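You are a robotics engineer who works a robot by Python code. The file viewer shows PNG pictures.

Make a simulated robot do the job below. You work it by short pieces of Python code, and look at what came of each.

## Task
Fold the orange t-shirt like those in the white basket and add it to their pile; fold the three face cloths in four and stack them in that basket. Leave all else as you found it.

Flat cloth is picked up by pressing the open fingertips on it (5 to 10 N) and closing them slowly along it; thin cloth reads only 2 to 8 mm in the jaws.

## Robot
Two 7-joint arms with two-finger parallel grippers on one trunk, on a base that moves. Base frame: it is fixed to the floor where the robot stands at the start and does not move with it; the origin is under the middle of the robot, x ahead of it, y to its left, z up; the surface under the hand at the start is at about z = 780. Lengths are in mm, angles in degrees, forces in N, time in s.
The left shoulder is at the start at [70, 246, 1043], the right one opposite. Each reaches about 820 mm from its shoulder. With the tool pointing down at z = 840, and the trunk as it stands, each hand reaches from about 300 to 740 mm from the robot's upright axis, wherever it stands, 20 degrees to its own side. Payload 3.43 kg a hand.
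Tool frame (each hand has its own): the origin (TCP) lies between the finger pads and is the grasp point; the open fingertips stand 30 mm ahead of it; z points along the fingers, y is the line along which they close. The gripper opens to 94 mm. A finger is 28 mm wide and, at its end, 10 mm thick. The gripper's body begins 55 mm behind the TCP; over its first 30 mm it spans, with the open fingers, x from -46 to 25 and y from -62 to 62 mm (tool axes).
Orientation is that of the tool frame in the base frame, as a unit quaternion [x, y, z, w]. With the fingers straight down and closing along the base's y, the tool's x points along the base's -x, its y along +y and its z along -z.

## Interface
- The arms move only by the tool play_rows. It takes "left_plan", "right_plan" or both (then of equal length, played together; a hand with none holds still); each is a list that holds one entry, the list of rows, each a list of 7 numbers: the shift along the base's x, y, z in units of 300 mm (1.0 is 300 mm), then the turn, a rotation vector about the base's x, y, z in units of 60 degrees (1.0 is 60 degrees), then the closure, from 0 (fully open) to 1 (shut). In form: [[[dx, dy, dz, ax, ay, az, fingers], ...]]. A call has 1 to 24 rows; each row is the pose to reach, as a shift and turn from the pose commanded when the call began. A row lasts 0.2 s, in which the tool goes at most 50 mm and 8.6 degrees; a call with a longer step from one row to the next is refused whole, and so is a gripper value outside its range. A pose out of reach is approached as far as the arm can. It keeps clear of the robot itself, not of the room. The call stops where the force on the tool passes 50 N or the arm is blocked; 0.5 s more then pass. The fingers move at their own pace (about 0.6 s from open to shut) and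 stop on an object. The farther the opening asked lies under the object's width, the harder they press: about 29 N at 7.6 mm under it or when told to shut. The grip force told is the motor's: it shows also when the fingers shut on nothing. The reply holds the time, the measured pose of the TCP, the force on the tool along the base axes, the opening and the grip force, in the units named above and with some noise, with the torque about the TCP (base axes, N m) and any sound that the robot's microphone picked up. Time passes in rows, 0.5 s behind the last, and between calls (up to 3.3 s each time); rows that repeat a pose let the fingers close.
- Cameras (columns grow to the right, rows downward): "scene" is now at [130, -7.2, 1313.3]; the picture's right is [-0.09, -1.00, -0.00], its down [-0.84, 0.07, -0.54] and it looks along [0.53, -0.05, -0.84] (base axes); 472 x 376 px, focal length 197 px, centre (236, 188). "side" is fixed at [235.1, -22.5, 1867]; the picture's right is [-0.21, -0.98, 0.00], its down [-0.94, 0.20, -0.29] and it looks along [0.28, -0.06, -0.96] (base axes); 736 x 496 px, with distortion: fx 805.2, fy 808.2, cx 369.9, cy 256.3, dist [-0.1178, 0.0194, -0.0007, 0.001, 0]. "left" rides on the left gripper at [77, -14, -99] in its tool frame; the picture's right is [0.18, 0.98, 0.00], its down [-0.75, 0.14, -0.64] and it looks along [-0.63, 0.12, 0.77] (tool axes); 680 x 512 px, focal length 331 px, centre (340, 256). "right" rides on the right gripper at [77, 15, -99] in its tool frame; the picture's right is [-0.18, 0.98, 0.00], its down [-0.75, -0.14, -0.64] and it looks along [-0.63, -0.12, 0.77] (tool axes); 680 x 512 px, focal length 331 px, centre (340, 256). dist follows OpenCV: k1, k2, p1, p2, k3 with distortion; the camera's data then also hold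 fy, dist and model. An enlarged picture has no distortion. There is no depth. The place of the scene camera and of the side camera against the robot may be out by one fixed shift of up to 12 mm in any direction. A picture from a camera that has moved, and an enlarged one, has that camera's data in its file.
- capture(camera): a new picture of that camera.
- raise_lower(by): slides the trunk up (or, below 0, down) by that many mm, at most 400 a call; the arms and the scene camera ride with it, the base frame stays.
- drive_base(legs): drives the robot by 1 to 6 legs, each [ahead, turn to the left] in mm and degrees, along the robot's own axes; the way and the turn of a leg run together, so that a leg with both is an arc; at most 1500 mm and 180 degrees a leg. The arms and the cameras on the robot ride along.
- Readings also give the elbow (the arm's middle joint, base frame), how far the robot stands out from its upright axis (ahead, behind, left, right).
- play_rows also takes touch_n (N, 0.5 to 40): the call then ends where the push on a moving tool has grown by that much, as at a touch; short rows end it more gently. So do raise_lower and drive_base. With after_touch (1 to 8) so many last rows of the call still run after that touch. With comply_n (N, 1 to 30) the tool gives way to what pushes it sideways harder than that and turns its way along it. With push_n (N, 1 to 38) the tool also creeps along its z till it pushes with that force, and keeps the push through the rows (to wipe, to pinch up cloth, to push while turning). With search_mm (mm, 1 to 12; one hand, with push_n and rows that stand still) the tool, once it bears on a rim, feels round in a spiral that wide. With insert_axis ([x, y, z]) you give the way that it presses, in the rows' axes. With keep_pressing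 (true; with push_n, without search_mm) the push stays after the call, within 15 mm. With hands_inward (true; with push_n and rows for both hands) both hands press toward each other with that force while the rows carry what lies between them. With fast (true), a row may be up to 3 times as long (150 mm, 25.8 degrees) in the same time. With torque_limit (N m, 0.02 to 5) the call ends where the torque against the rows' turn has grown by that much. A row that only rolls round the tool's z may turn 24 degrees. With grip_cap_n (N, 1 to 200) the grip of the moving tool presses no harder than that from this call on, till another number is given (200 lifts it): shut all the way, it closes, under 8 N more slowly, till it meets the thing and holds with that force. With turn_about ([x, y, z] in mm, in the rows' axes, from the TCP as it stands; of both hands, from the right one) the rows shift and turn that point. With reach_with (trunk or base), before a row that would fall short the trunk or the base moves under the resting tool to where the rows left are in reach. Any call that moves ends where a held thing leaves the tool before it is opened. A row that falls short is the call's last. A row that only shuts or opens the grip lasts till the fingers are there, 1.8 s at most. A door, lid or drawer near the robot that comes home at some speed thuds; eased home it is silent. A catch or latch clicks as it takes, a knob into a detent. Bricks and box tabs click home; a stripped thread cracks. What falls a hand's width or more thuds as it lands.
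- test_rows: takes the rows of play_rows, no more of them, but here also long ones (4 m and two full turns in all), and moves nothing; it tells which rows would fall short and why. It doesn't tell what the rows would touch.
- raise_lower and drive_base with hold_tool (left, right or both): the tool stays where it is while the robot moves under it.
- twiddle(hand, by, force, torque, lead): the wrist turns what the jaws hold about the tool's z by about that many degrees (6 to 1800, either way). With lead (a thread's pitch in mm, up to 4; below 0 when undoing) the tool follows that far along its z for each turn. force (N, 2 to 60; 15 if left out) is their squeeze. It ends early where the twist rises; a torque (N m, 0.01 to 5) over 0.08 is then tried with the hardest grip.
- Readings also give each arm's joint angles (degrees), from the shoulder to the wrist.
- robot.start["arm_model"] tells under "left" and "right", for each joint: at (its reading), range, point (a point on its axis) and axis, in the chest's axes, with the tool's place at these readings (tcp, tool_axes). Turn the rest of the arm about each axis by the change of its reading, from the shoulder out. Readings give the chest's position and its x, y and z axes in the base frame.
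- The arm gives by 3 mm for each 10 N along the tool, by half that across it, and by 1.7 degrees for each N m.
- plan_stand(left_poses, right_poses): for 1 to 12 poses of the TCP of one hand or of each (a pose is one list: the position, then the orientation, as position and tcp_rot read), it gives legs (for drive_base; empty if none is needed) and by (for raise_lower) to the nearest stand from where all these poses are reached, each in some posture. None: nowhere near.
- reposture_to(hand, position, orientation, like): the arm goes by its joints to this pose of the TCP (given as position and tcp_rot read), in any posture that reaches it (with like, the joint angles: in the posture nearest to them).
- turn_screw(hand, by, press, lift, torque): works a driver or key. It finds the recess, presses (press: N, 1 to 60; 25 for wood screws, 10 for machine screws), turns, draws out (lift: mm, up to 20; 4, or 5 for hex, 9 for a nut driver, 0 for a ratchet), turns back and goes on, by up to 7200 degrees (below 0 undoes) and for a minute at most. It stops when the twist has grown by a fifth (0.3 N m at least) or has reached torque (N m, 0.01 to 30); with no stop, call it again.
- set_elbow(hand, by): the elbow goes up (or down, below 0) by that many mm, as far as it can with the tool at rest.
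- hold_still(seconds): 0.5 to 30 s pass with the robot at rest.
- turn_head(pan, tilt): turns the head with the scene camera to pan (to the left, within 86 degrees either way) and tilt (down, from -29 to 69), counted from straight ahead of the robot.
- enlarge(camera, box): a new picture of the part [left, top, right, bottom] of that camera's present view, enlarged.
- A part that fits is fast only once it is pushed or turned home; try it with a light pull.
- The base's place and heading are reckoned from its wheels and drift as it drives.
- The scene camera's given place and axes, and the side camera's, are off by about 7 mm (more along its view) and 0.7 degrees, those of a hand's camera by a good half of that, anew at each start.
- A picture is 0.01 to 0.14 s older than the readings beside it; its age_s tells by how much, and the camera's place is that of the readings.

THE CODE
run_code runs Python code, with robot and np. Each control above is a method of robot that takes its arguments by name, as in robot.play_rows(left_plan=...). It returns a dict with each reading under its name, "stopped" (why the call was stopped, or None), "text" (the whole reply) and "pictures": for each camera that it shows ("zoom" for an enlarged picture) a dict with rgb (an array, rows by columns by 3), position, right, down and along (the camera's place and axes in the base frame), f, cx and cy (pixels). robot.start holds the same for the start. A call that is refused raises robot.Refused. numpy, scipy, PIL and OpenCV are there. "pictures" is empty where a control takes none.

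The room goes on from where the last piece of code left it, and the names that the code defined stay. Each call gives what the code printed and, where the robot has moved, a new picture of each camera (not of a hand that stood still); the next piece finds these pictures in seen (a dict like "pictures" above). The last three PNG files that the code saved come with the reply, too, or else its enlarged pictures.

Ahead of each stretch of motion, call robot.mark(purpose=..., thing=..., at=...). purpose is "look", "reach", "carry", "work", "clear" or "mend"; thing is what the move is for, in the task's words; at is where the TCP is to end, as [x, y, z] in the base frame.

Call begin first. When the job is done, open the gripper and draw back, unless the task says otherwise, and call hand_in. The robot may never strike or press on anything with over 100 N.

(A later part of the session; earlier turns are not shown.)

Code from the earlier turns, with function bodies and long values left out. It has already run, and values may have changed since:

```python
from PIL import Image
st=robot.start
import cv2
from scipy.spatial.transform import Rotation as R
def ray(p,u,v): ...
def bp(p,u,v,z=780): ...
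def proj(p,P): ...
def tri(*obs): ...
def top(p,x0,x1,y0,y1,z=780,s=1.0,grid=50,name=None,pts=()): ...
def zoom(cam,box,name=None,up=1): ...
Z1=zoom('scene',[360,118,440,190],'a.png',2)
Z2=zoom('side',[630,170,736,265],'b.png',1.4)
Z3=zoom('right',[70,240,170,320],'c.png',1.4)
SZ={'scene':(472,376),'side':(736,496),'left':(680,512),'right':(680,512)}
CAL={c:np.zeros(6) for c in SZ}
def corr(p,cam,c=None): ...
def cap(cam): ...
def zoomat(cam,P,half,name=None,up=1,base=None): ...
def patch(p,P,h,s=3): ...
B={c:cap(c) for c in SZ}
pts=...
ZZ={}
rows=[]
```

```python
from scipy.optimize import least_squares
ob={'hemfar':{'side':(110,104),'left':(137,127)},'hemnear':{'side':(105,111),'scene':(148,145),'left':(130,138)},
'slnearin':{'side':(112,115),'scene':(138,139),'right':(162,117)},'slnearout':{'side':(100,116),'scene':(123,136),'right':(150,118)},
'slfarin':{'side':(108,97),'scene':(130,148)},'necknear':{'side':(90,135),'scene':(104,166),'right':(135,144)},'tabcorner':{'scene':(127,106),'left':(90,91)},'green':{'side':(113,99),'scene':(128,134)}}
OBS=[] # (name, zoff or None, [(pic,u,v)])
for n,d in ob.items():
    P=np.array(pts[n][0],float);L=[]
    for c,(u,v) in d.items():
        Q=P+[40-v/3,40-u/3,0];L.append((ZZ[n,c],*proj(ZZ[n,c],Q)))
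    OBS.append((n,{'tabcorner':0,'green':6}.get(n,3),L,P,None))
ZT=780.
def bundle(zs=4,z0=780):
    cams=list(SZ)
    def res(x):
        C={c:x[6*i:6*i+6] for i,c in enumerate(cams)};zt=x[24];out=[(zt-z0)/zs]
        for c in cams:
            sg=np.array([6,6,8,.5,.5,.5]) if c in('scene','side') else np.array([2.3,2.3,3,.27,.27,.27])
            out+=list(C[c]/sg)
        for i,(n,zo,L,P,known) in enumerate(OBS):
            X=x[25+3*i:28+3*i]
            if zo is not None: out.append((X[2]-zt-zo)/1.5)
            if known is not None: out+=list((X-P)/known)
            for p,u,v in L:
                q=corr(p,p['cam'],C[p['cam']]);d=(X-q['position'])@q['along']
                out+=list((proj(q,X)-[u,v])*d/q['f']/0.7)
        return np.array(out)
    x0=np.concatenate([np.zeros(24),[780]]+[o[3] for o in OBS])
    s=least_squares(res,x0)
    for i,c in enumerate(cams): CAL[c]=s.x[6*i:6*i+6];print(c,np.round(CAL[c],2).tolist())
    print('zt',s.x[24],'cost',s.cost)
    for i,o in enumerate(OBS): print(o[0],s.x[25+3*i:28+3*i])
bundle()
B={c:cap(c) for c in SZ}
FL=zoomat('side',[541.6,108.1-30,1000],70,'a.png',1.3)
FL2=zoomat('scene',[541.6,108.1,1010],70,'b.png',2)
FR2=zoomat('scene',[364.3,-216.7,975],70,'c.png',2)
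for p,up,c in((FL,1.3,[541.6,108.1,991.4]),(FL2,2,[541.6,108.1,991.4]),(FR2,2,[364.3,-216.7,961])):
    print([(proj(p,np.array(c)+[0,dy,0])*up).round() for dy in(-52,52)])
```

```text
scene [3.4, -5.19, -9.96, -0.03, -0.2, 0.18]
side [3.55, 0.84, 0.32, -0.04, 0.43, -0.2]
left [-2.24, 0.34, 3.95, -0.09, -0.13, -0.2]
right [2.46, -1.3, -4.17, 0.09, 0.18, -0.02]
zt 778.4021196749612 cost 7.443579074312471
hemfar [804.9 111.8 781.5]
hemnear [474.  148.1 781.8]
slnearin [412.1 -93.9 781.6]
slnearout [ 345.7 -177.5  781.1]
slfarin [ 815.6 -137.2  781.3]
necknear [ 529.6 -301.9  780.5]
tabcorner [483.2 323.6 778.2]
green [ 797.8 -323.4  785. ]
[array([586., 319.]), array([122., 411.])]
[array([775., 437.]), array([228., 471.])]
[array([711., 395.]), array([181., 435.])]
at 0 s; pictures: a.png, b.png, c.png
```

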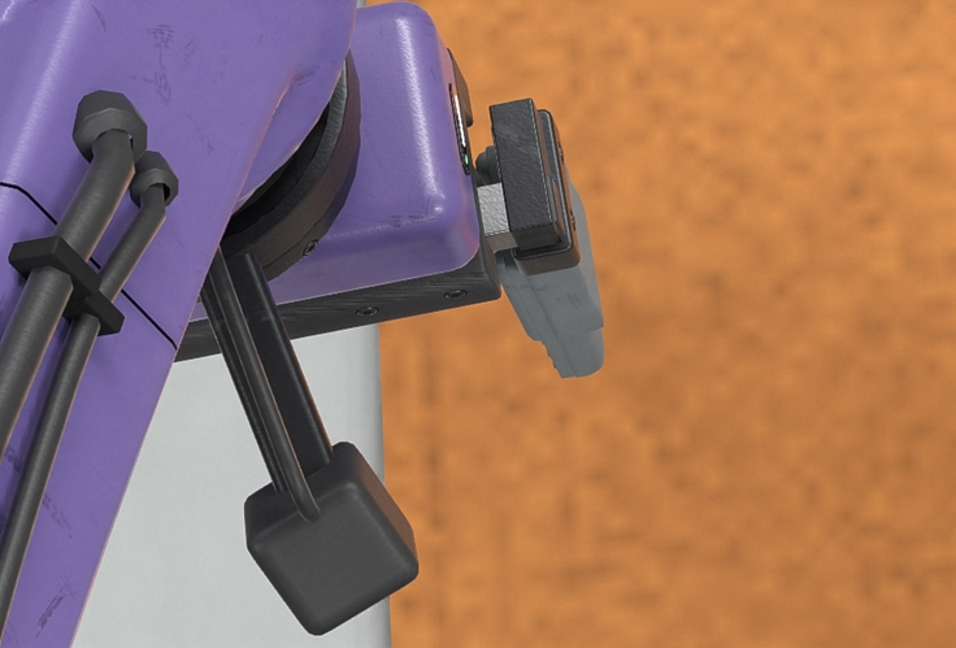

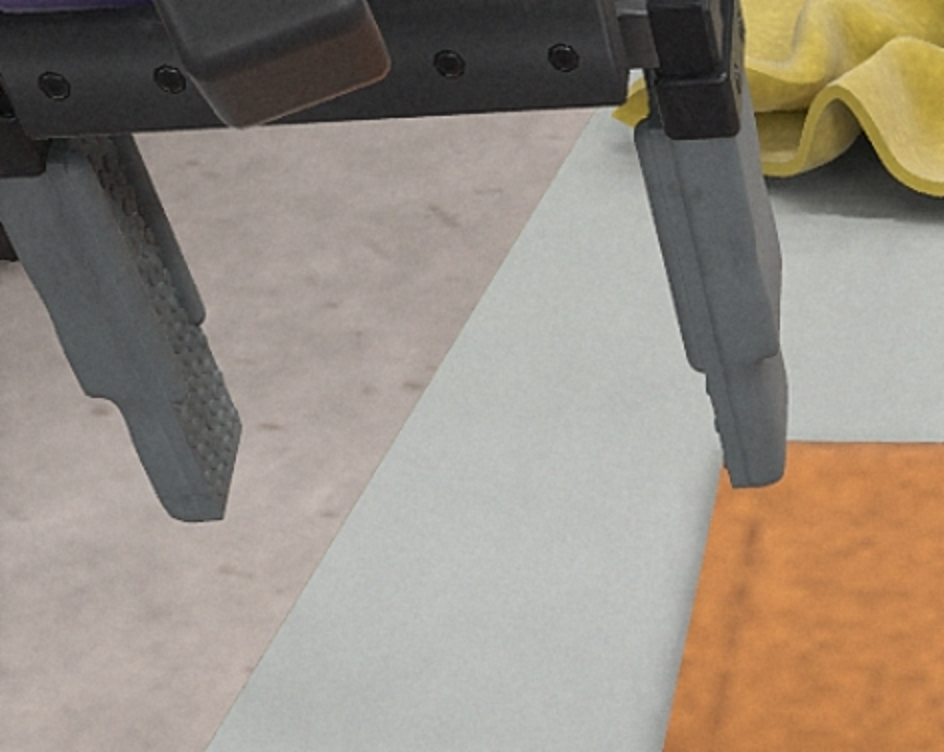

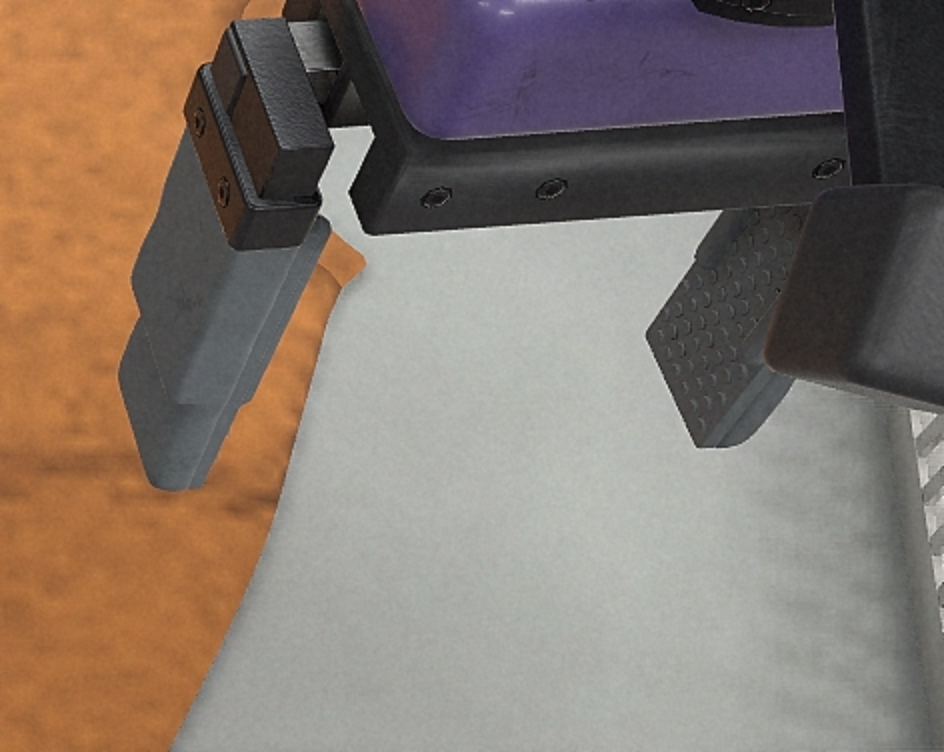

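```python
def toolpt(side,v,s=st): return np.array(s[side+'_position'])+R.from_quat(s[side+'_tcp_rot']).apply(v)
BL,BR=B['left'],B['right']
OBS+=[('L+n',None,[(FL2,223/2,519/2),(BL,468,192)],toolpt('left',[14,47,30]),1.0),
('L+f',None,[(FL2,241/2,426/2),(BL,443,239)],toolpt('left',[-14,47,30]),1.0),
('L-n',None,[(FL2,733/2,487/2),(BL,240,151),(FL,562/1.3,377/1.3)],toolpt('left',[14,-47,30]),1.0),
('R-n',None,[(FR2,697/2,447/2),(BR,232,203)],toolpt('right',[14,-47,30]),1.0),
('R-f',None,[(FR2,646/2,335/2),(BR,252,247)],toolpt('right',[-14,-47,30]),1.0),
('R+n',None,[(FR2,203/2,487/2),(BR,444,167)],toolpt('right',[14,47,30]),1.0)]
bundle()
for o in OBS[-6:]: print(o[3])
def mosaic(cam,x0,x1,y0,y1,z=783,s=2,tile=130,grid=50,name=None,pts=(),lines=()):
    b=cap(cam);H=int((x1-x0)*s);W=int((y1-y0)*s)
    X=x1-(np.arange(H)+.5)/s;Y=y1-(np.arange(W)+.5)/s
    XX,YY=np.meshgrid(X,Y,indexing='ij');PP=np.stack([XX,YY,np.full_like(XX,z)],-1)
    uv=proj(b,PP).astype(np.float32);im=cv2.remap(b['rgb'],uv[...,0]-.5,uv[...,1]-.5,cv2.INTER_CUBIC)
    n=int(tile*s);Wc,Hc=SZ[cam]
    for i in range(0,H,n):
        for j in range(0,W,n):
            sub=PP[i:i+n,j:j+n];u=uv[i:i+n,j:j+n].reshape(-1,2)
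            ok=(u[:,0]>0)&(u[:,0]<Wc)&(u[:,1]>0)&(u[:,1]<Hc)
            if ok.sum()<10: continue
            lo=u[ok].min(0)-6;hi=u[ok].max(0)+6;c=(lo+hi)/2;hs=np.maximum((hi-lo)/2,25)
            lo=np.maximum(c-hs,0);hi=np.minimum(c+hs,[Wc,Hc])
            p=corr(zoom(cam,[*lo,*hi]),cam);w=proj(p,sub).astype(np.float32)
            t=cv2.remap(cv2.GaussianBlur(p['rgb'],(0,0),.6),w[...,0]-.5,w[...,1]-.5,cv2.INTER_LINEAR)
            m=(w[...,0]>1)&(w[...,0]<p['rgb'].shape[1]-1)&(w[...,1]>1)&(w[...,1]<p['rgb'].shape[0]-1)
            im[i:i+n,j:j+n][m]=t[m]
    raw=im.copy()
    if grid:
        ov=im.copy()
        xs=range(int(np.ceil(x0/grid))*grid,int(x1)+1,grid);ys=range(int(np.ceil(y0/grid))*grid,int(y1)+1,grid)
        for x in xs: cv2.line(ov,(0,int((x1-x)*s)),(W,int((x1-x)*s)),(0,0,255),1)
        for y in ys: cv2.line(ov,(int((y1-y)*s),0),(int((y1-y)*s),H),(0,0,255),1)
        im=cv2.addWeighted(ov,.2,im,.8,0)
        for x in xs: cv2.putText(im,str(x),(0,int((x1-x)*s)-2),0,.4,(0,0,200),1)
        for y in ys: cv2.putText(im,str(y),(int((y1-y)*s)+1,H-4),0,.4,(0,0,200),1)
    px=lambda q:(int((y1-q[1])*s),int((x1-q[0])*s))
    for q in pts: cv2.drawMarker(im,px(q),(255,0,0),cv2.MARKER_CROSS,10,1)
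    for l in lines: cv2.polylines(im,[np.array([px(q) for q in l])],False,(255,0,0),1)
    if name: Image.fromarray(im).save(name)
    return raw
mosaic('side',320,920,-350,200,name='a.png');
mosaic('scene',200,800,-900,-350,z=780,s=1.8,name='b.png');
mosaic('side',200,800,-900,-350,z=780,s=1.8,name='c.png');
Z1=corr(Z1,'scene');Z2=corr(Z2,'side');Z3=corr(Z3,'right');B={c:cap(c) for c in SZ}
print('print centre',tri((Z1,463/2,393/2),(Z2,730/1.4,203/1.4),(B['right'],64,305)))
print('rim farleft',tri((B['side'],630,74),(B['right'],340,256)))
```

```text
scene [6.88, -3.68, -9.58, 0.1, -0.25, 0.36]
side [5.97, 5.16, 1.49, 0.18, 0.46, -0.05]
left [-5.53, 1.77, 4.13, 0.1, -0.18, -0.15]
right [1.25, -1.24, -4.14, 0.14, -0.03, -0.06]
zt 778.4907920270076 cost 14.115343246346
hemfar [805.  108.  781.7]
hemnear [474.5 145.1 781.6]
slnearin [411.5 -96.5 781.8]
slnearout [ 345.  -179.8  781.2]
slfarin [ 815.1 -140.9  781.6]
necknear [ 528.5 -304.5  780.7]
tabcorner [484.2 320.8 778.2]
green [ 796.9 -327.   785. ]
L+n [527.9 155.8 991.7]
L+f [554.9 155.7 991.2]
L-n [527.9  60.5 991.2]
R-n [ 350.8 -263.7  961.2]
R-f [ 377.8 -264.   960.7]
R+n [ 350.8 -169.   961. ]
[527.8 155.2 991.4]
[555.8 155.1 991.6]
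[527.6  61.2 991.3]
[ 350.4 -263.7  961. ]
[ 378.4 -263.7  961. ]
[ 350.2 -169.7  961. ]
print centre (array([ 527.7, -600.1,  814.1]), [1.0, 0.3, 1.0])
rim farleft (array([ 512.6, -315.8, 1010. ]), [153.7, 153.7])
at 0 s; pictures: a.png, b.png, c.png
```

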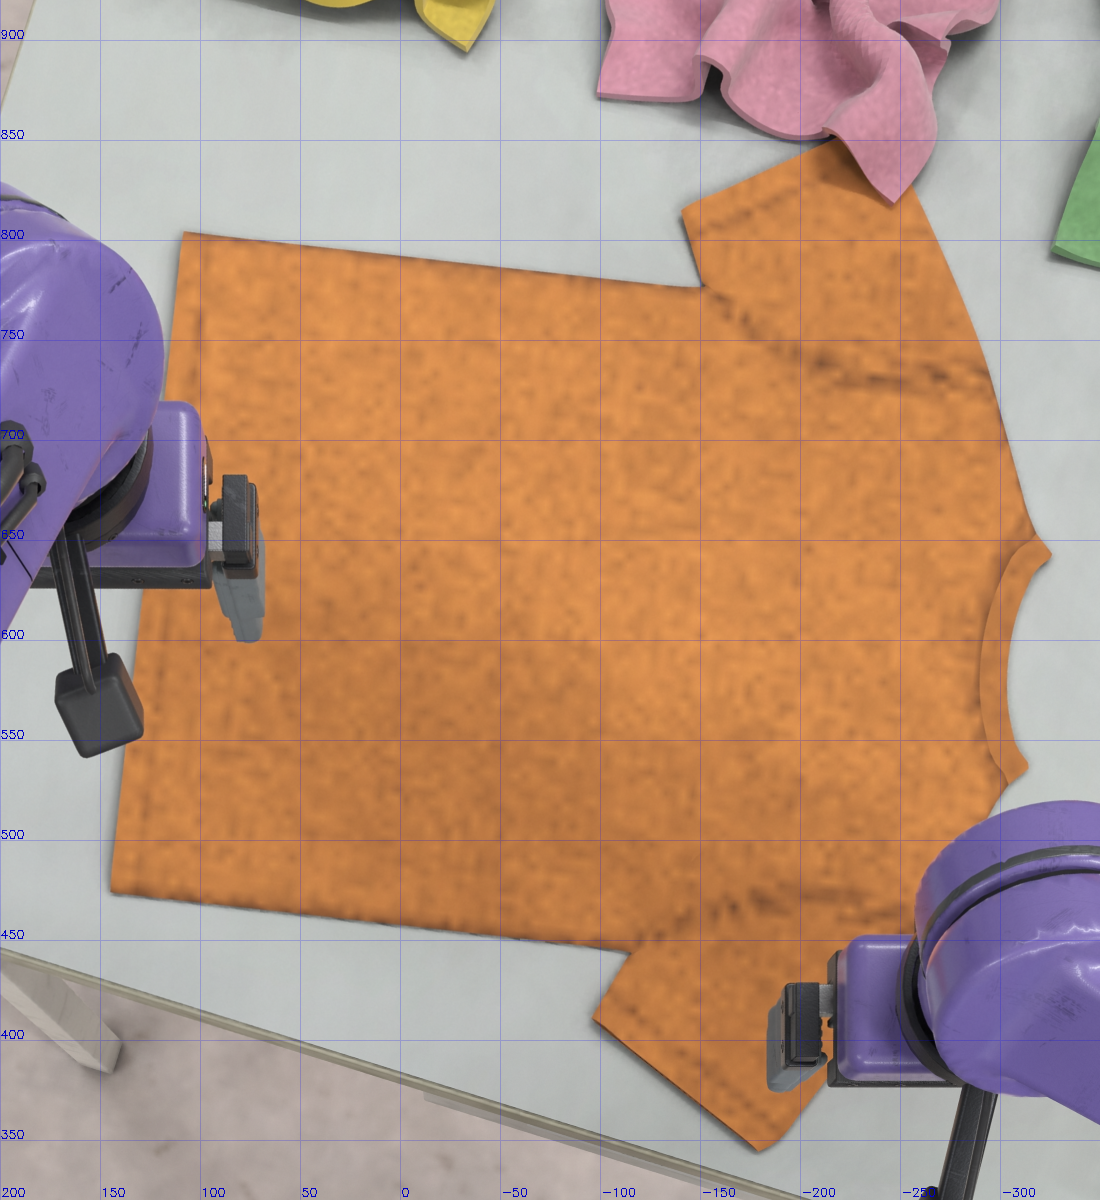

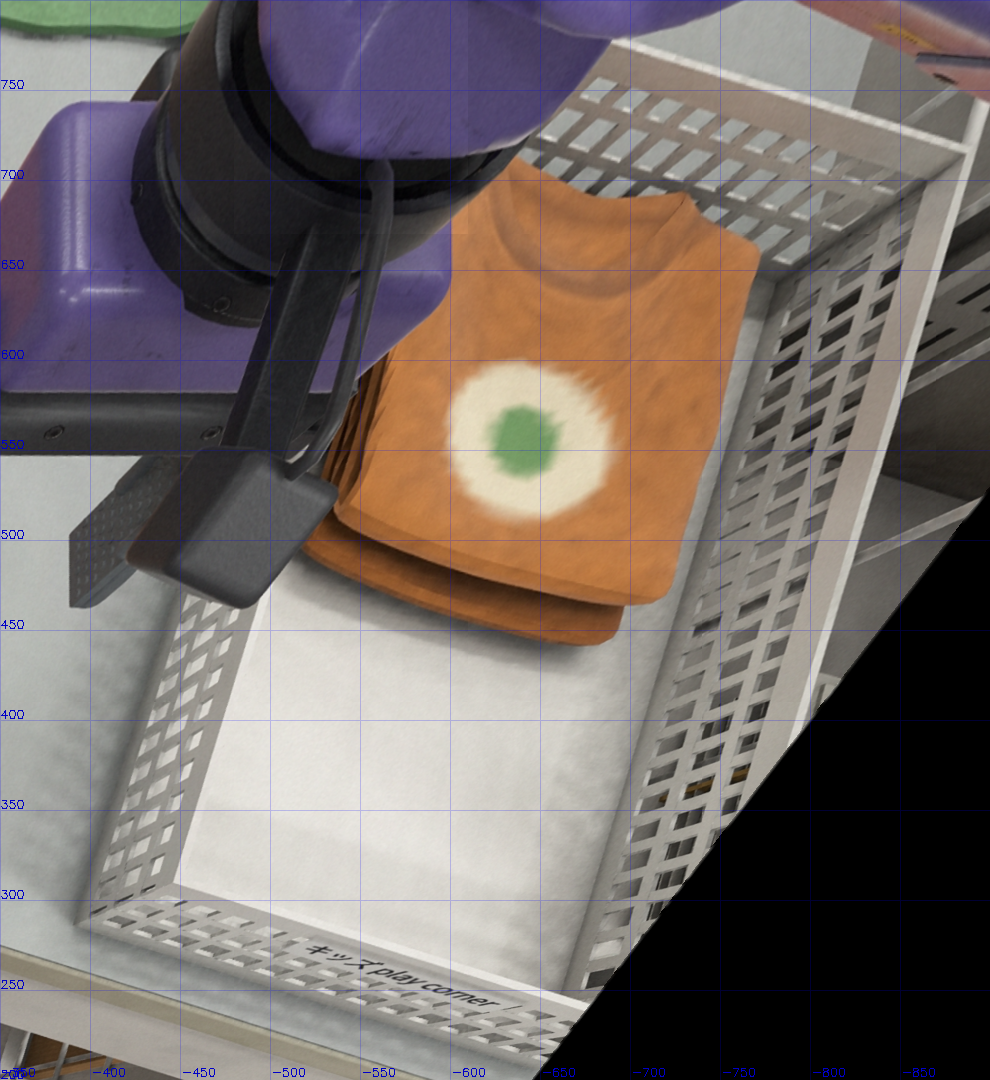

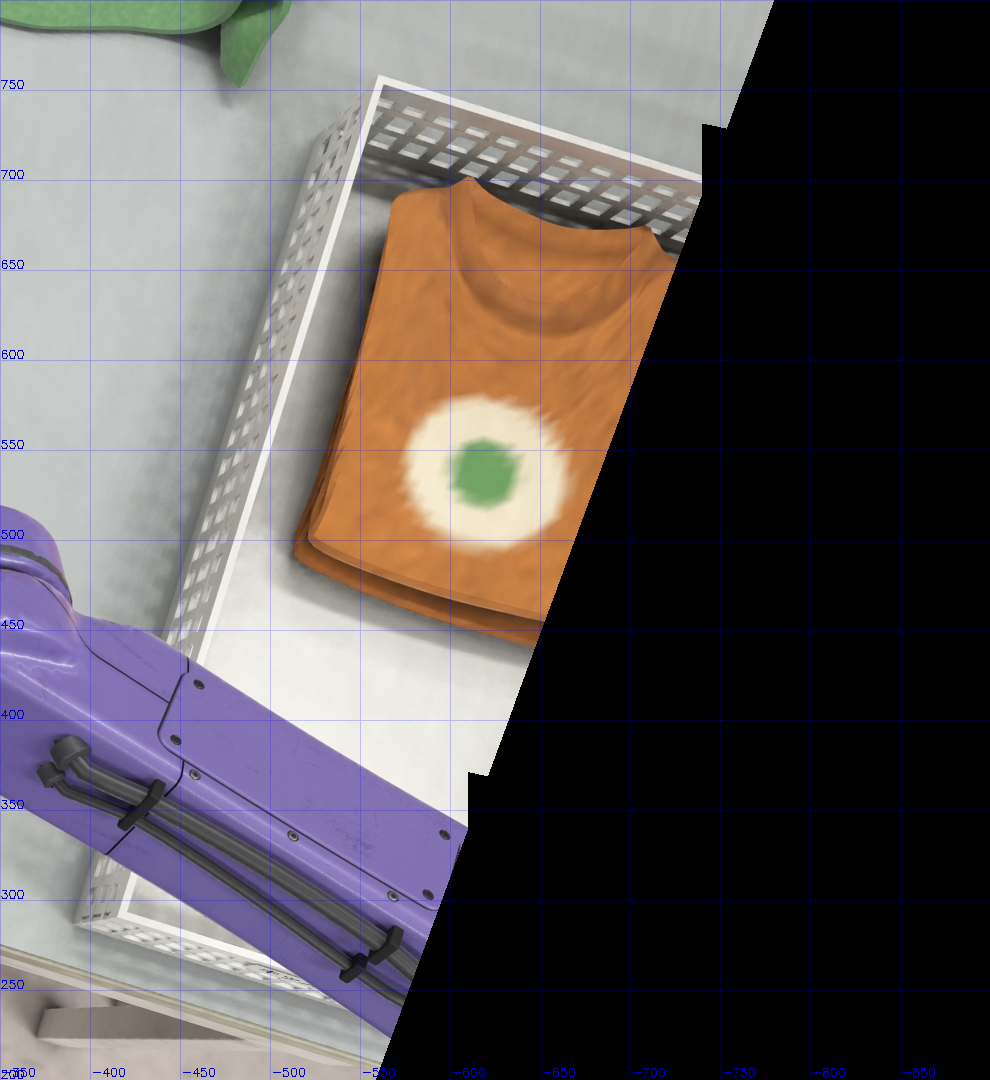

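```python
from scipy.interpolate import PchipInterpolator, CubicSpline
from scipy.spatial.transform import Slerp
R0=R.from_quat([0,1,0,0])
def hv(h): return np.array([np.cos(np.radians(h)),np.sin(np.radians(h)),0])
def ori(psi,tilt=0,toward=0):
    # fingers lean by tilt toward heading 'toward'
    ax=np.cross([0,0,-1],hv(toward))
    return R.from_rotvec(ax*np.radians(tilt))*R.from_euler('z',psi,degrees=True)*R0
ST=dict(st);CMD={s:(np.array(st[s+'_position']),R.from_quat(st[s+'_tcp_rot']),94.) for s in('left','right')}
def tip(s): return np.array(ST[s+'_position'])+R.from_quat(ST[s+'_tcp_rot']).apply([0,0,30])
def ctip(s): return CMD[s][0]+CMD[s][1].apply([0,0,30])
def show():
    print('t',ST['time'],'stopped',ST['stopped'],'base',ST['robot x, y, heading'],'chest z',ST['chest position'][2])
    for s in('left','right'): print(' ',s,'tip',tip(s),'F',ST[s+'_force'],'w',ST[s+'_gripper_width'],'g',ST[s+'_grip_force'],'q',ST[s+'_joint angles'])
    ex=[l for l in ST['text'].split('\n') if not l.startswith(('left_','right_','time','trunk','robot x','stands','chest','head'))]
    if ex: print('  ',ex)
def sync(sides=('left','right'),press=False):
    for s in sides:
        p=np.array(ST[s+'_position']);r=R.from_quat(ST[s+'_tcp_rot'])
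        if press:
            z=r.apply([0,0,1]);p=p-0.3*z*(np.array(ST[s+'_force'])@z)
        CMD[s]=(p,r,CMD[s][2])
def sample(start,wps,ts,T):
    P=[start[0]+start[1].apply([0,0,30])];Q=[start[1]];Wd=[start[2]]
    for p,q,w in wps:
        P.append(P[-1] if p is None else np.array(p,float));Q.append(Q[-1] if q is None else q);Wd.append(Wd[-1] if w is None else w)
    pp=PchipInterpolator(T,np.array(P))(ts);qq=Slerp(T,R.concatenate(Q))(ts);ww=np.interp(ts,T,Wd)
    return pp-qq.apply([0,0,30]),qq,ww
def plan(L=None,Rr=None,v=38,wv=7.5,start=None,minrows=2):
    start=start or CMD
    W={s:w for s,w in(('left',L),('right',Rr)) if w}
    n=len(next(iter(W.values())));T=np.arange(n+1.)
    def cost(ts,T):
        c=np.zeros(len(ts)-1)
        for s,w in W.items():
            p,q,ww=sample(start[s],w,ts,T)
            c=np.maximum.reduce([c,np.linalg.norm(np.diff(p,axis=0),axis=1)/v,np.degrees((q[1:]*q[:-1].inv()).magnitude())/wv,abs(np.diff(ww))/25])
        return np.concatenate([[0],np.cumsum(c+1e-6)])
    T=cost(T,T);ts=np.linspace(0,T[-1],400);c=cost(ts,T)
    N=max(minrows,int(np.ceil(c[-1]+1.9)))
    sp=np.minimum(1,np.minimum((np.arange(N)+1)*.36,(N-np.arange(N))*.36));f=np.cumsum(sp)/sp.sum()
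    tt=np.clip(np.interp(f*c[-1],c,ts),0,T[-1])
    out={}
    for s,w in W.items():
        p,q,ww=sample(start[s],w,tt,T);out[s]=[(p[i],q[i],float(ww[i])) for i in range(N)]
    return out
def torows(s,poses):
    p0,r0,_=CMD[s]
    rows=[];prev=np.zeros(3)
    for p,q,w in poses:
        rv=np.degrees((q*r0.inv()).as_rotvec())
        rows.append([float(x) for x in(*((p-p0)/300),*(rv/60),np.clip(1-w/94,0,1))])
    return rows
def test(pl):
    N=len(next(iter(pl.values())));idx=np.unique(np.linspace(0,N-1,min(N,24)).round().astype(int))
    r=robot.test_rows(**{s+'_plan':[torows(s,[v[i] for i in idx])] for s,v in pl.items()})
    print(N,'rows:',r['text']);return r
def run(pl,**kw):
    global ST
    N=len(next(iter(pl.values())));k=int(np.ceil(N/24));m=int(np.ceil(N/k))
    for i in range(0,N,m):
        r=robot.play_rows(**{s+'_plan':[torows(s,v[i:i+m])] for s,v in pl.items()},**kw);ST={**ST,**r}
        for s,v in pl.items(): CMD[s]=v[i:i+m][-1]
        if r['stopped'] or 'push_n' in kw: sync(list(pl),press=True)
        if r['stopped']: break
    show();return r
def cat(*pls): return {s:sum((p[s] for p in pls),[]) for s in pls[0]}
def end(pl): return {**CMD,**{s:v[-1] for s,v in pl.items()}}
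def mark(purpose,thing,pl,s=None):
    s=s or list(pl)[-1];robot.mark(purpose=purpose,thing=thing,at=[round(float(x),1) for x in pl[s][-1][0]])
Hc=np.array([639.7,126.5,0]);U=hv(-6.35);A=hv(-96.35)
def sp(u,a,z): return Hc+u*U+a*A+[0,0,z]
Zv=np.array([0,0,1.])
gL=sp(-151,17,0);cuff=sp(-240,307,0);gR=cuff-15*hv(141.3)
p1=plan([(gL+[8,0,850],ori(-96.35),34),(gL+792*Zv,None,None)],[(gR+[0,-5,850],ori(51.3),34),(gR+792*Zv,None,None)])
p2=plan([(sp(-120,17,815),None,0),(sp(-90,17,825),ori(-96.35,6,173.65),0),(sp(-50,17,792),ori(-96.35,14,173.65),0)],
        [(sp(-175,322,850),ori(65),0),(sp(-90,322,885),ori(84,10,174),0),(sp(32,324,792),ori(116,25,206),0)],start=end(p1))
print(gL,gR,len(p1['left']));test(p1);test(cat(p1,p2));
print('handle',tri((B['side'],500,436),(B['scene'],180+530/944*220,260+(330-376)/944*220)),tri((B['side'],576,439),(B['scene'],180+690/944*220,260+(362-376)/944*220)))
print('legs',bp(B['scene'],190,252,0),bp(B['scene'],336,285,0))
```

```text
[487.7 126.3   0. ] [ 378.9 -161.5    0. ] 17
17 rows: every row is in reach
29 rows: right hand would fall short: row 23, 24 (row 23: the arm is stretched; short by 26.0 mm and 4.0 degrees; no clear posture reaches the last pose from here; it does with the base 100.0 mm ahead and 0.0 to the left; it does with the tool turned by [13.0, -27.0, 0.0] degrees about the base axes; with reach_with the robot looks for a place from which the rows are in reach)
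handle (array([ 277.8, -236.8,  696.1]), [1.3, 1.3]) (array([ 248. , -347. ,  688.4]), [0.9, 0.9])
legs [497.3 267.2   0. ] [ 219.4 -618.8    0. ]
at 0 s; pictures: scene, side
```

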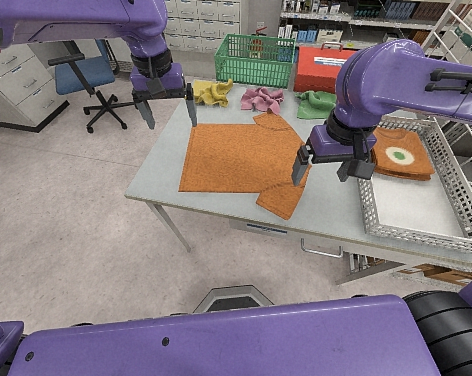

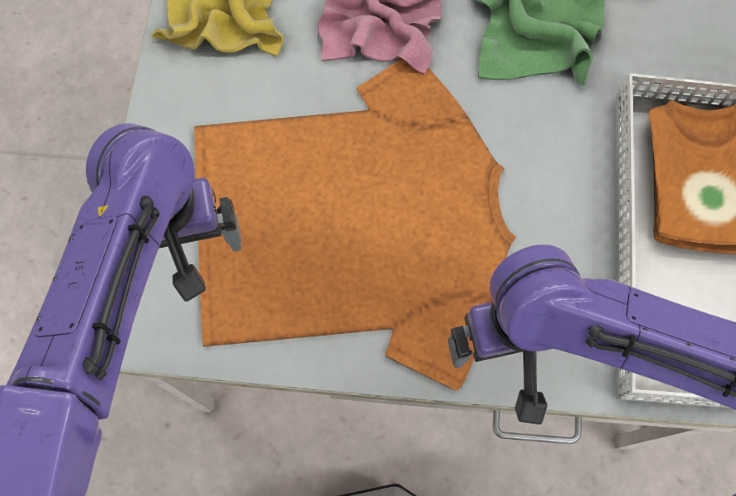

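```python
mark('reach','orange t-shirt',p1)
run(p1);
zoomat('left',tip('left'),45,'a.png');zoomat('right',tip('right'),45,'b.png');
```

```text
t 4.0 stopped None base [0.6, -2.4, -0.2] chest z 1043.0
  left tip [487.9 126.6 792.3] F [1.1, 0.1, -0.5] w 33.0 g 0.0 q [134.1, 13.7, 30.4, 103.2, -28.8, -55.5, -35.5]
  right tip [ 379.4 -161.3  792.3] F [1.2, -0.2, 0.7] w 33.0 g 0.0 q [117.5, 50.7, 56.3, 129.6, -59.9, -83.3, 45.5]
   ["left joints allow a turn about the tool's z of: [170.0, -140.0]", "right joints allow a turn about the tool's z of: [220.0, -230.0]"]
at 4 s; pictures: scene, right, left, side, a.png, b.png
```

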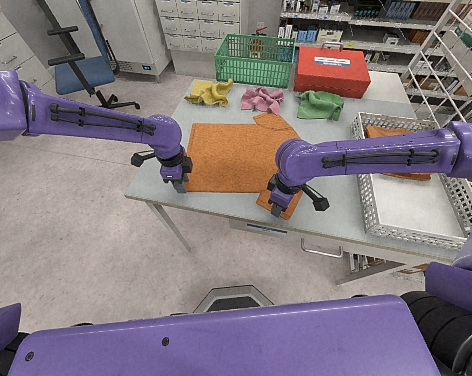

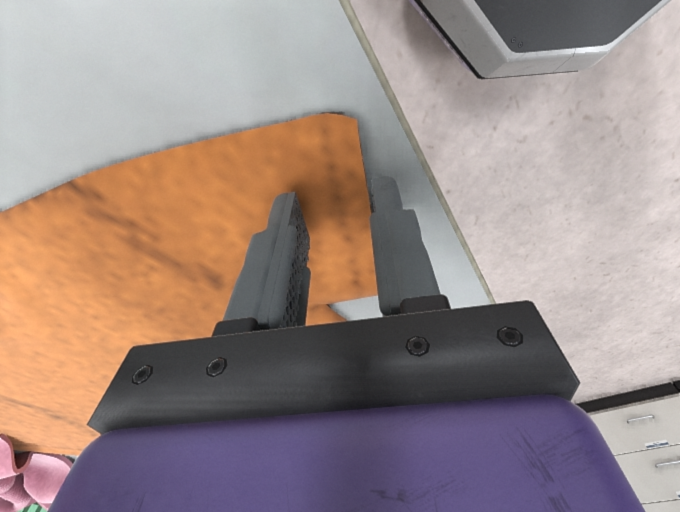

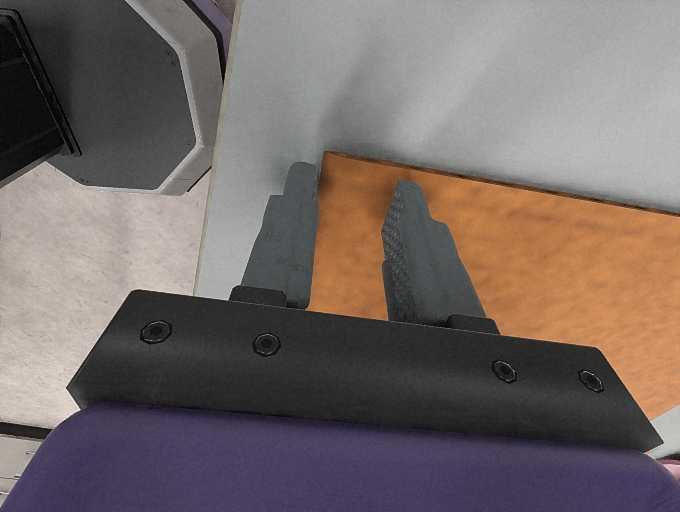

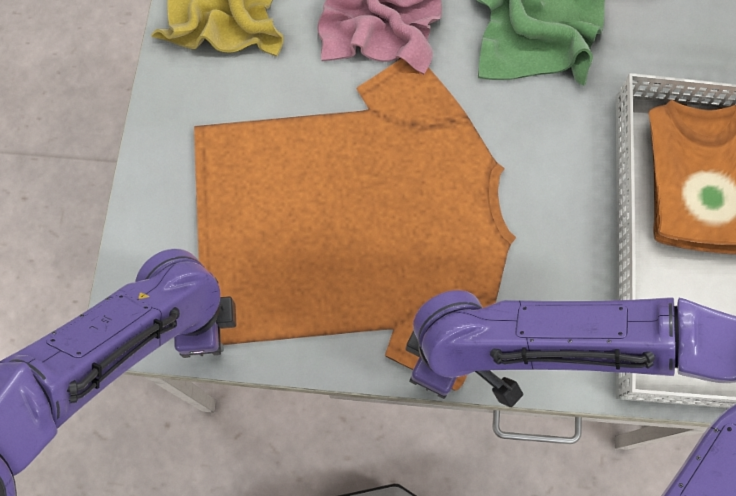

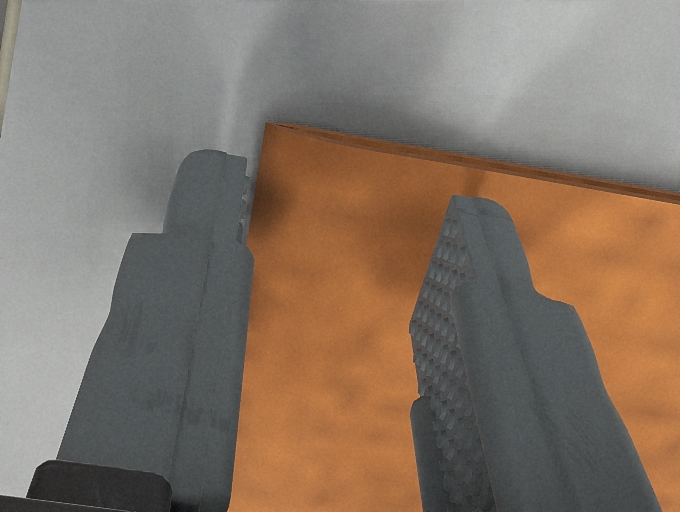

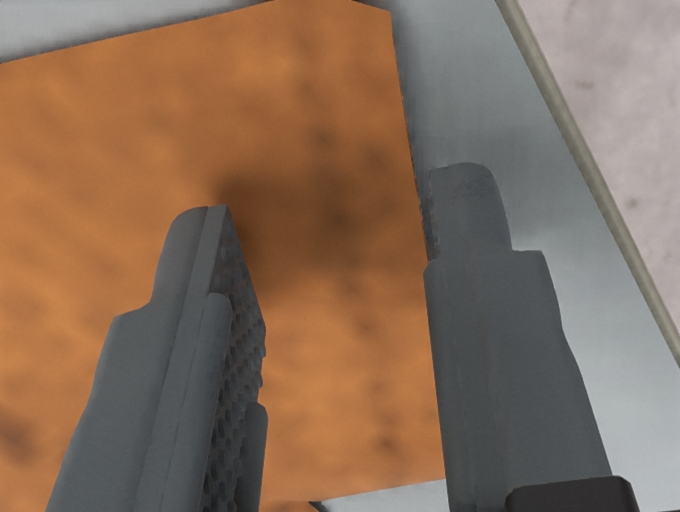

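```python
def pinchplan(spec,down=9,pre=5,n=7):
    # spec: side -> shift during closing
    pl={}
    for s,sh in spec.items():
        p,q,w=CMD[s];L=[]
        d=down[s] if isinstance(down,dict) else down
        d=np.array([0,0,-d]) if np.isscalar(d) else np.array(d)
        for i in range(pre): L.append((p+d*min(1,(i+1)/2),q,w))
        for i in range(n):
            f=(i+1)/n;L.append((p+d+np.array(sh)*f,q,w*(1-f)))
        L.append(L[-1]);pl[s]=L
    return pl
pl=pinchplan({'left':13*U,'right':-13*hv(141.3)})
mark('reach','orange t-shirt',pl)
run(pl,push_n=7);
zoomat('left',tip('left'),45,'a.png');zoomat('right',tip('right'),45,'b.png');
```

```text
t 6.8 stopped None base [0.5, -2.4, -0.2] chest z 1043.0
  left tip [497.6 125.5 783. ] F [-4.2, 0.4, 6.8] w 4.8 g 3.3 q [131.2, 12.7, 30.4, 99.7, -28.4, -55.8, -36.6]
  right tip [ 386.2 -167.9  782.2] F [-3.2, 4.8, 6.0] w 3.8 g 5.6 q [116.4, 50.9, 55.0, 127.8, -61.5, -81.9, 42.8]
   ["left joints allow a turn about the tool's z of: [160.0, -140.0]", "right joints allow a turn about the tool's z of: [220.0, -220.0]"]
at 7 s; pictures: scene, right, left, side, a.png, b.png
```

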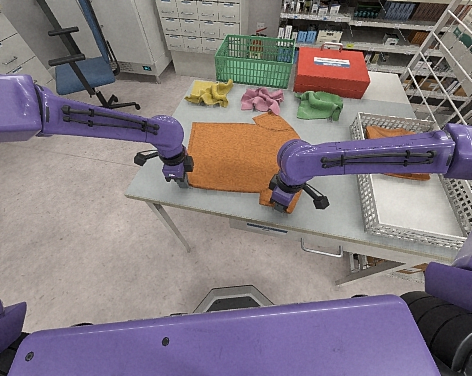

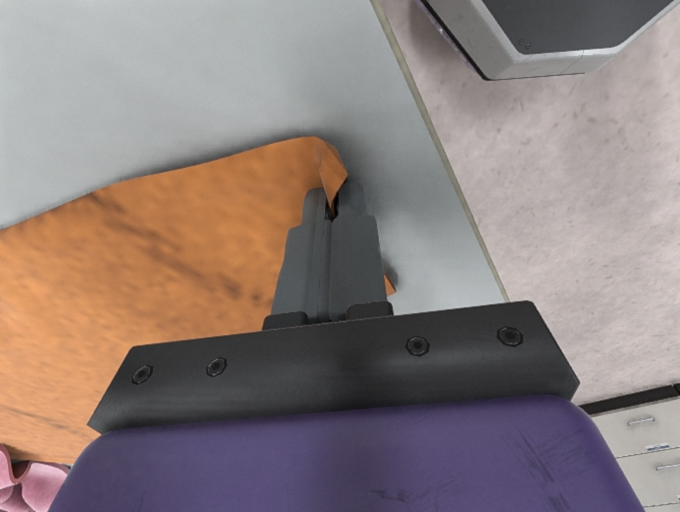

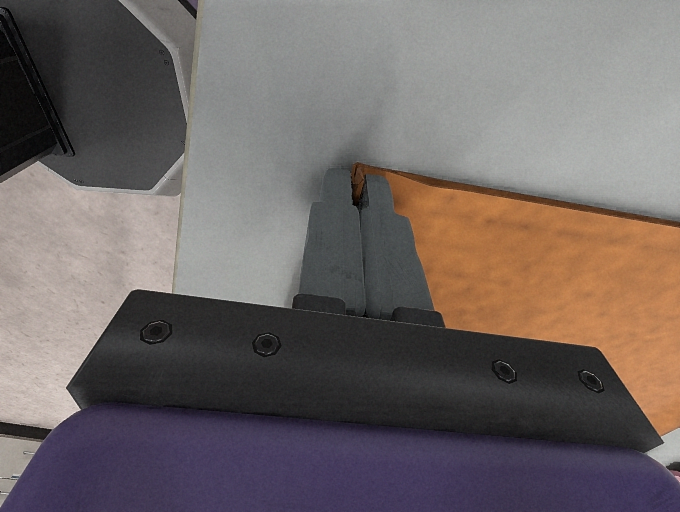

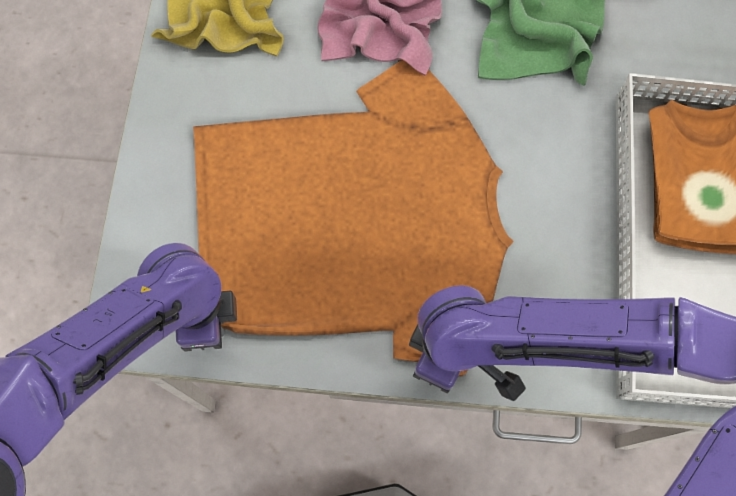

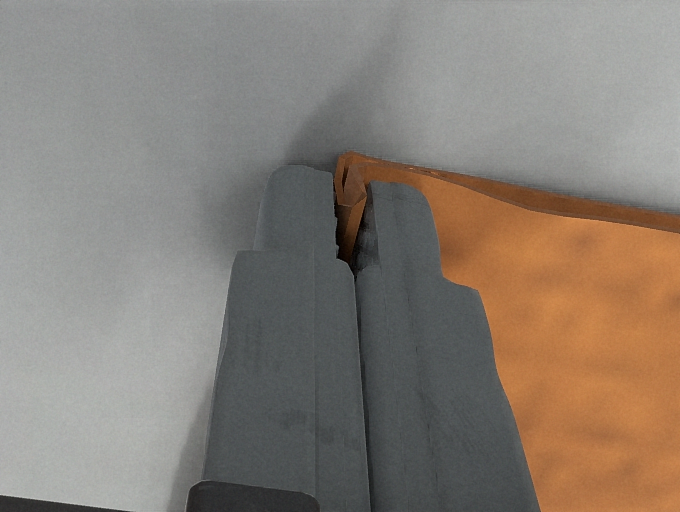

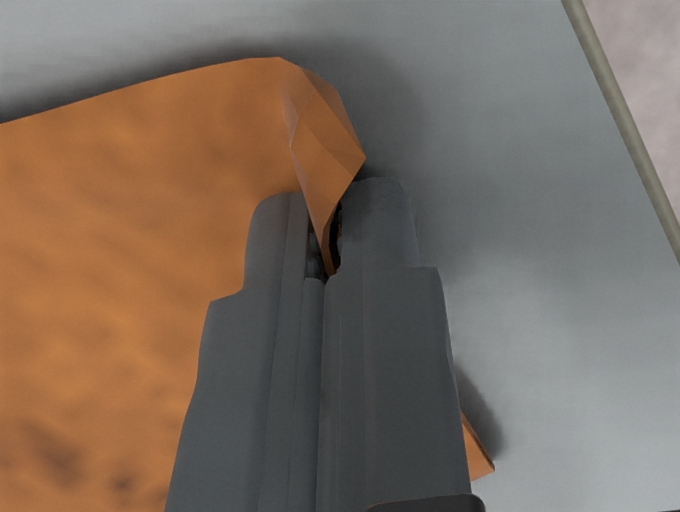

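```python
mosaic('side',320,920,-350,200,name='a.png',lines=[[sp(-89,0,0),sp(-89,440,0)],[sp(89,0,0),sp(89,440,0)],[sp(0,0,0),sp(0,440,0)]]);
zoomat('scene',[470,20,790],130,'b.png',2);
r=robot.capture(camera='left');print(r['text'])
def ua(p): d=np.array([p[0],p[1],0])-Hc;return np.array([d@U,d@A])
print(ua(tip('left')),ua(tip('right')))
```

```text
taken
[-141.1   16.7] [-219.4  320.7]
at 7 s; pictures: a.png, b.png
```

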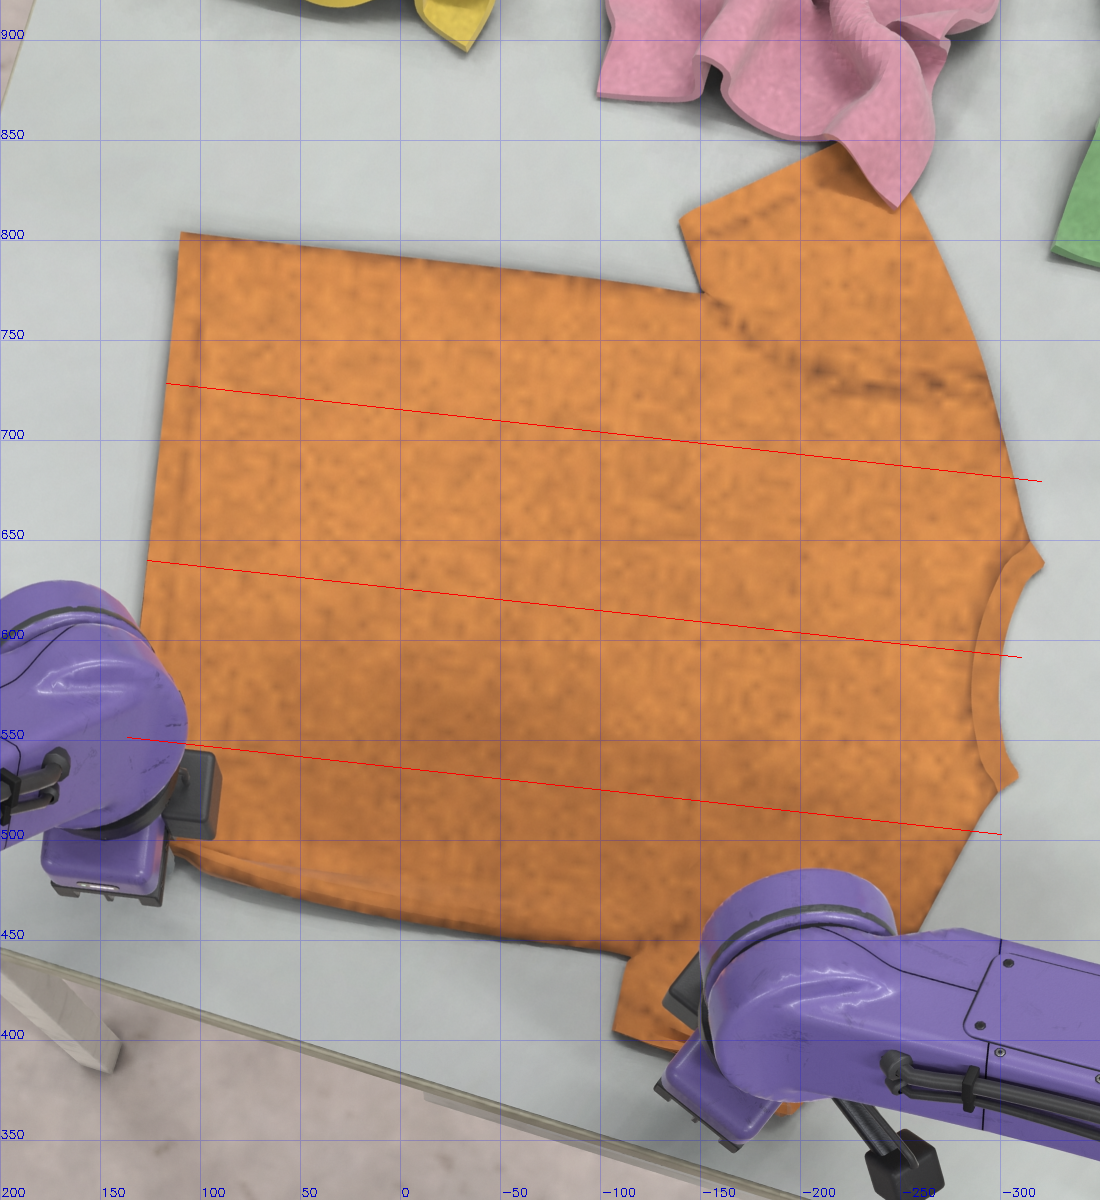

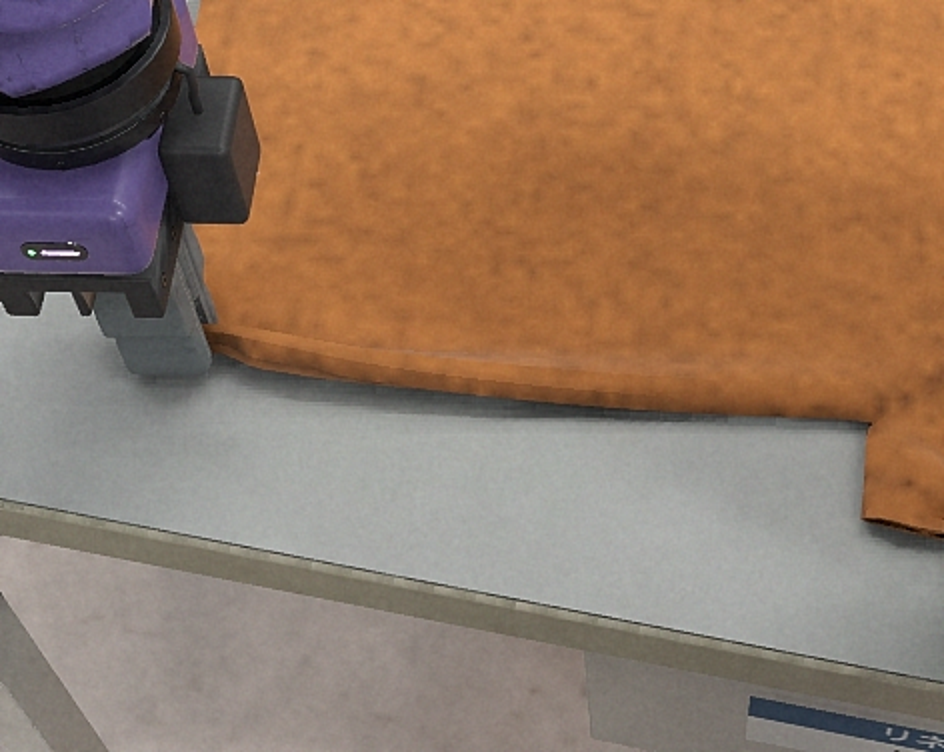

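```python
Hc=np.array([639.5,128.5,0]);HD=-6.9;U=hv(HD);A=hv(HD-90)
L=[];Rr=[]
for th in(20,45,70,90,115,140,160,180):
    c,s_=np.cos(np.radians(th)),np.sin(np.radians(th));f=th/180;g=(1-c)/2;tl=max(0,(th-70)/110)
    L.append((sp(-90-50*c,18,783+42*s_+11*f),ori(-96.9,15*tl,173),0))
    Rr.append((sp(-90-126*c,322,783+102*s_+12*f),ori(51.3+64*g,13*tl,195),0))
pl=plan(L,Rr,v=24);r=test(pl)
if 'every row' in r['text']:
    mark('work','orange t-shirt',pl);run(pl)
    mosaic('side',320,920,-350,200,name='a.png',lines=[[sp(u,0,0),sp(u,440,0)] for u in(-89,0,89)]);
    zoomat('scene',[560,-90,790],220,'b.png',2);zoomat('left',tip('left'),60,'c.png');
```

```text
18 rows: every row is in reach
t 11.1 stopped None base [0.6, -2.4, -0.2] chest z 1043.5
  left tip [600.3 114.9 792.9] F [0.4, 0.5, 1.4] w 2.4 g 28.9 q [105.1, -0.2, 35.8, 42.5, -0.8, -101.8, -41.2]
  right tip [ 638.7 -196.8  793.1] F [0.4, 0.1, -0.8] w 3.7 g 5.5 q [91.2, 8.4, 72.2, 27.6, -33.1, -117.9, -57.3]
   ["left joints allow a turn about the tool's z of: [150.0, -230.0]", "right joints allow a turn about the tool's z of: [240.0, -120.0]"]
at 11 s; pictures: scene, right, left, side, a.png, b.png, c.png
```

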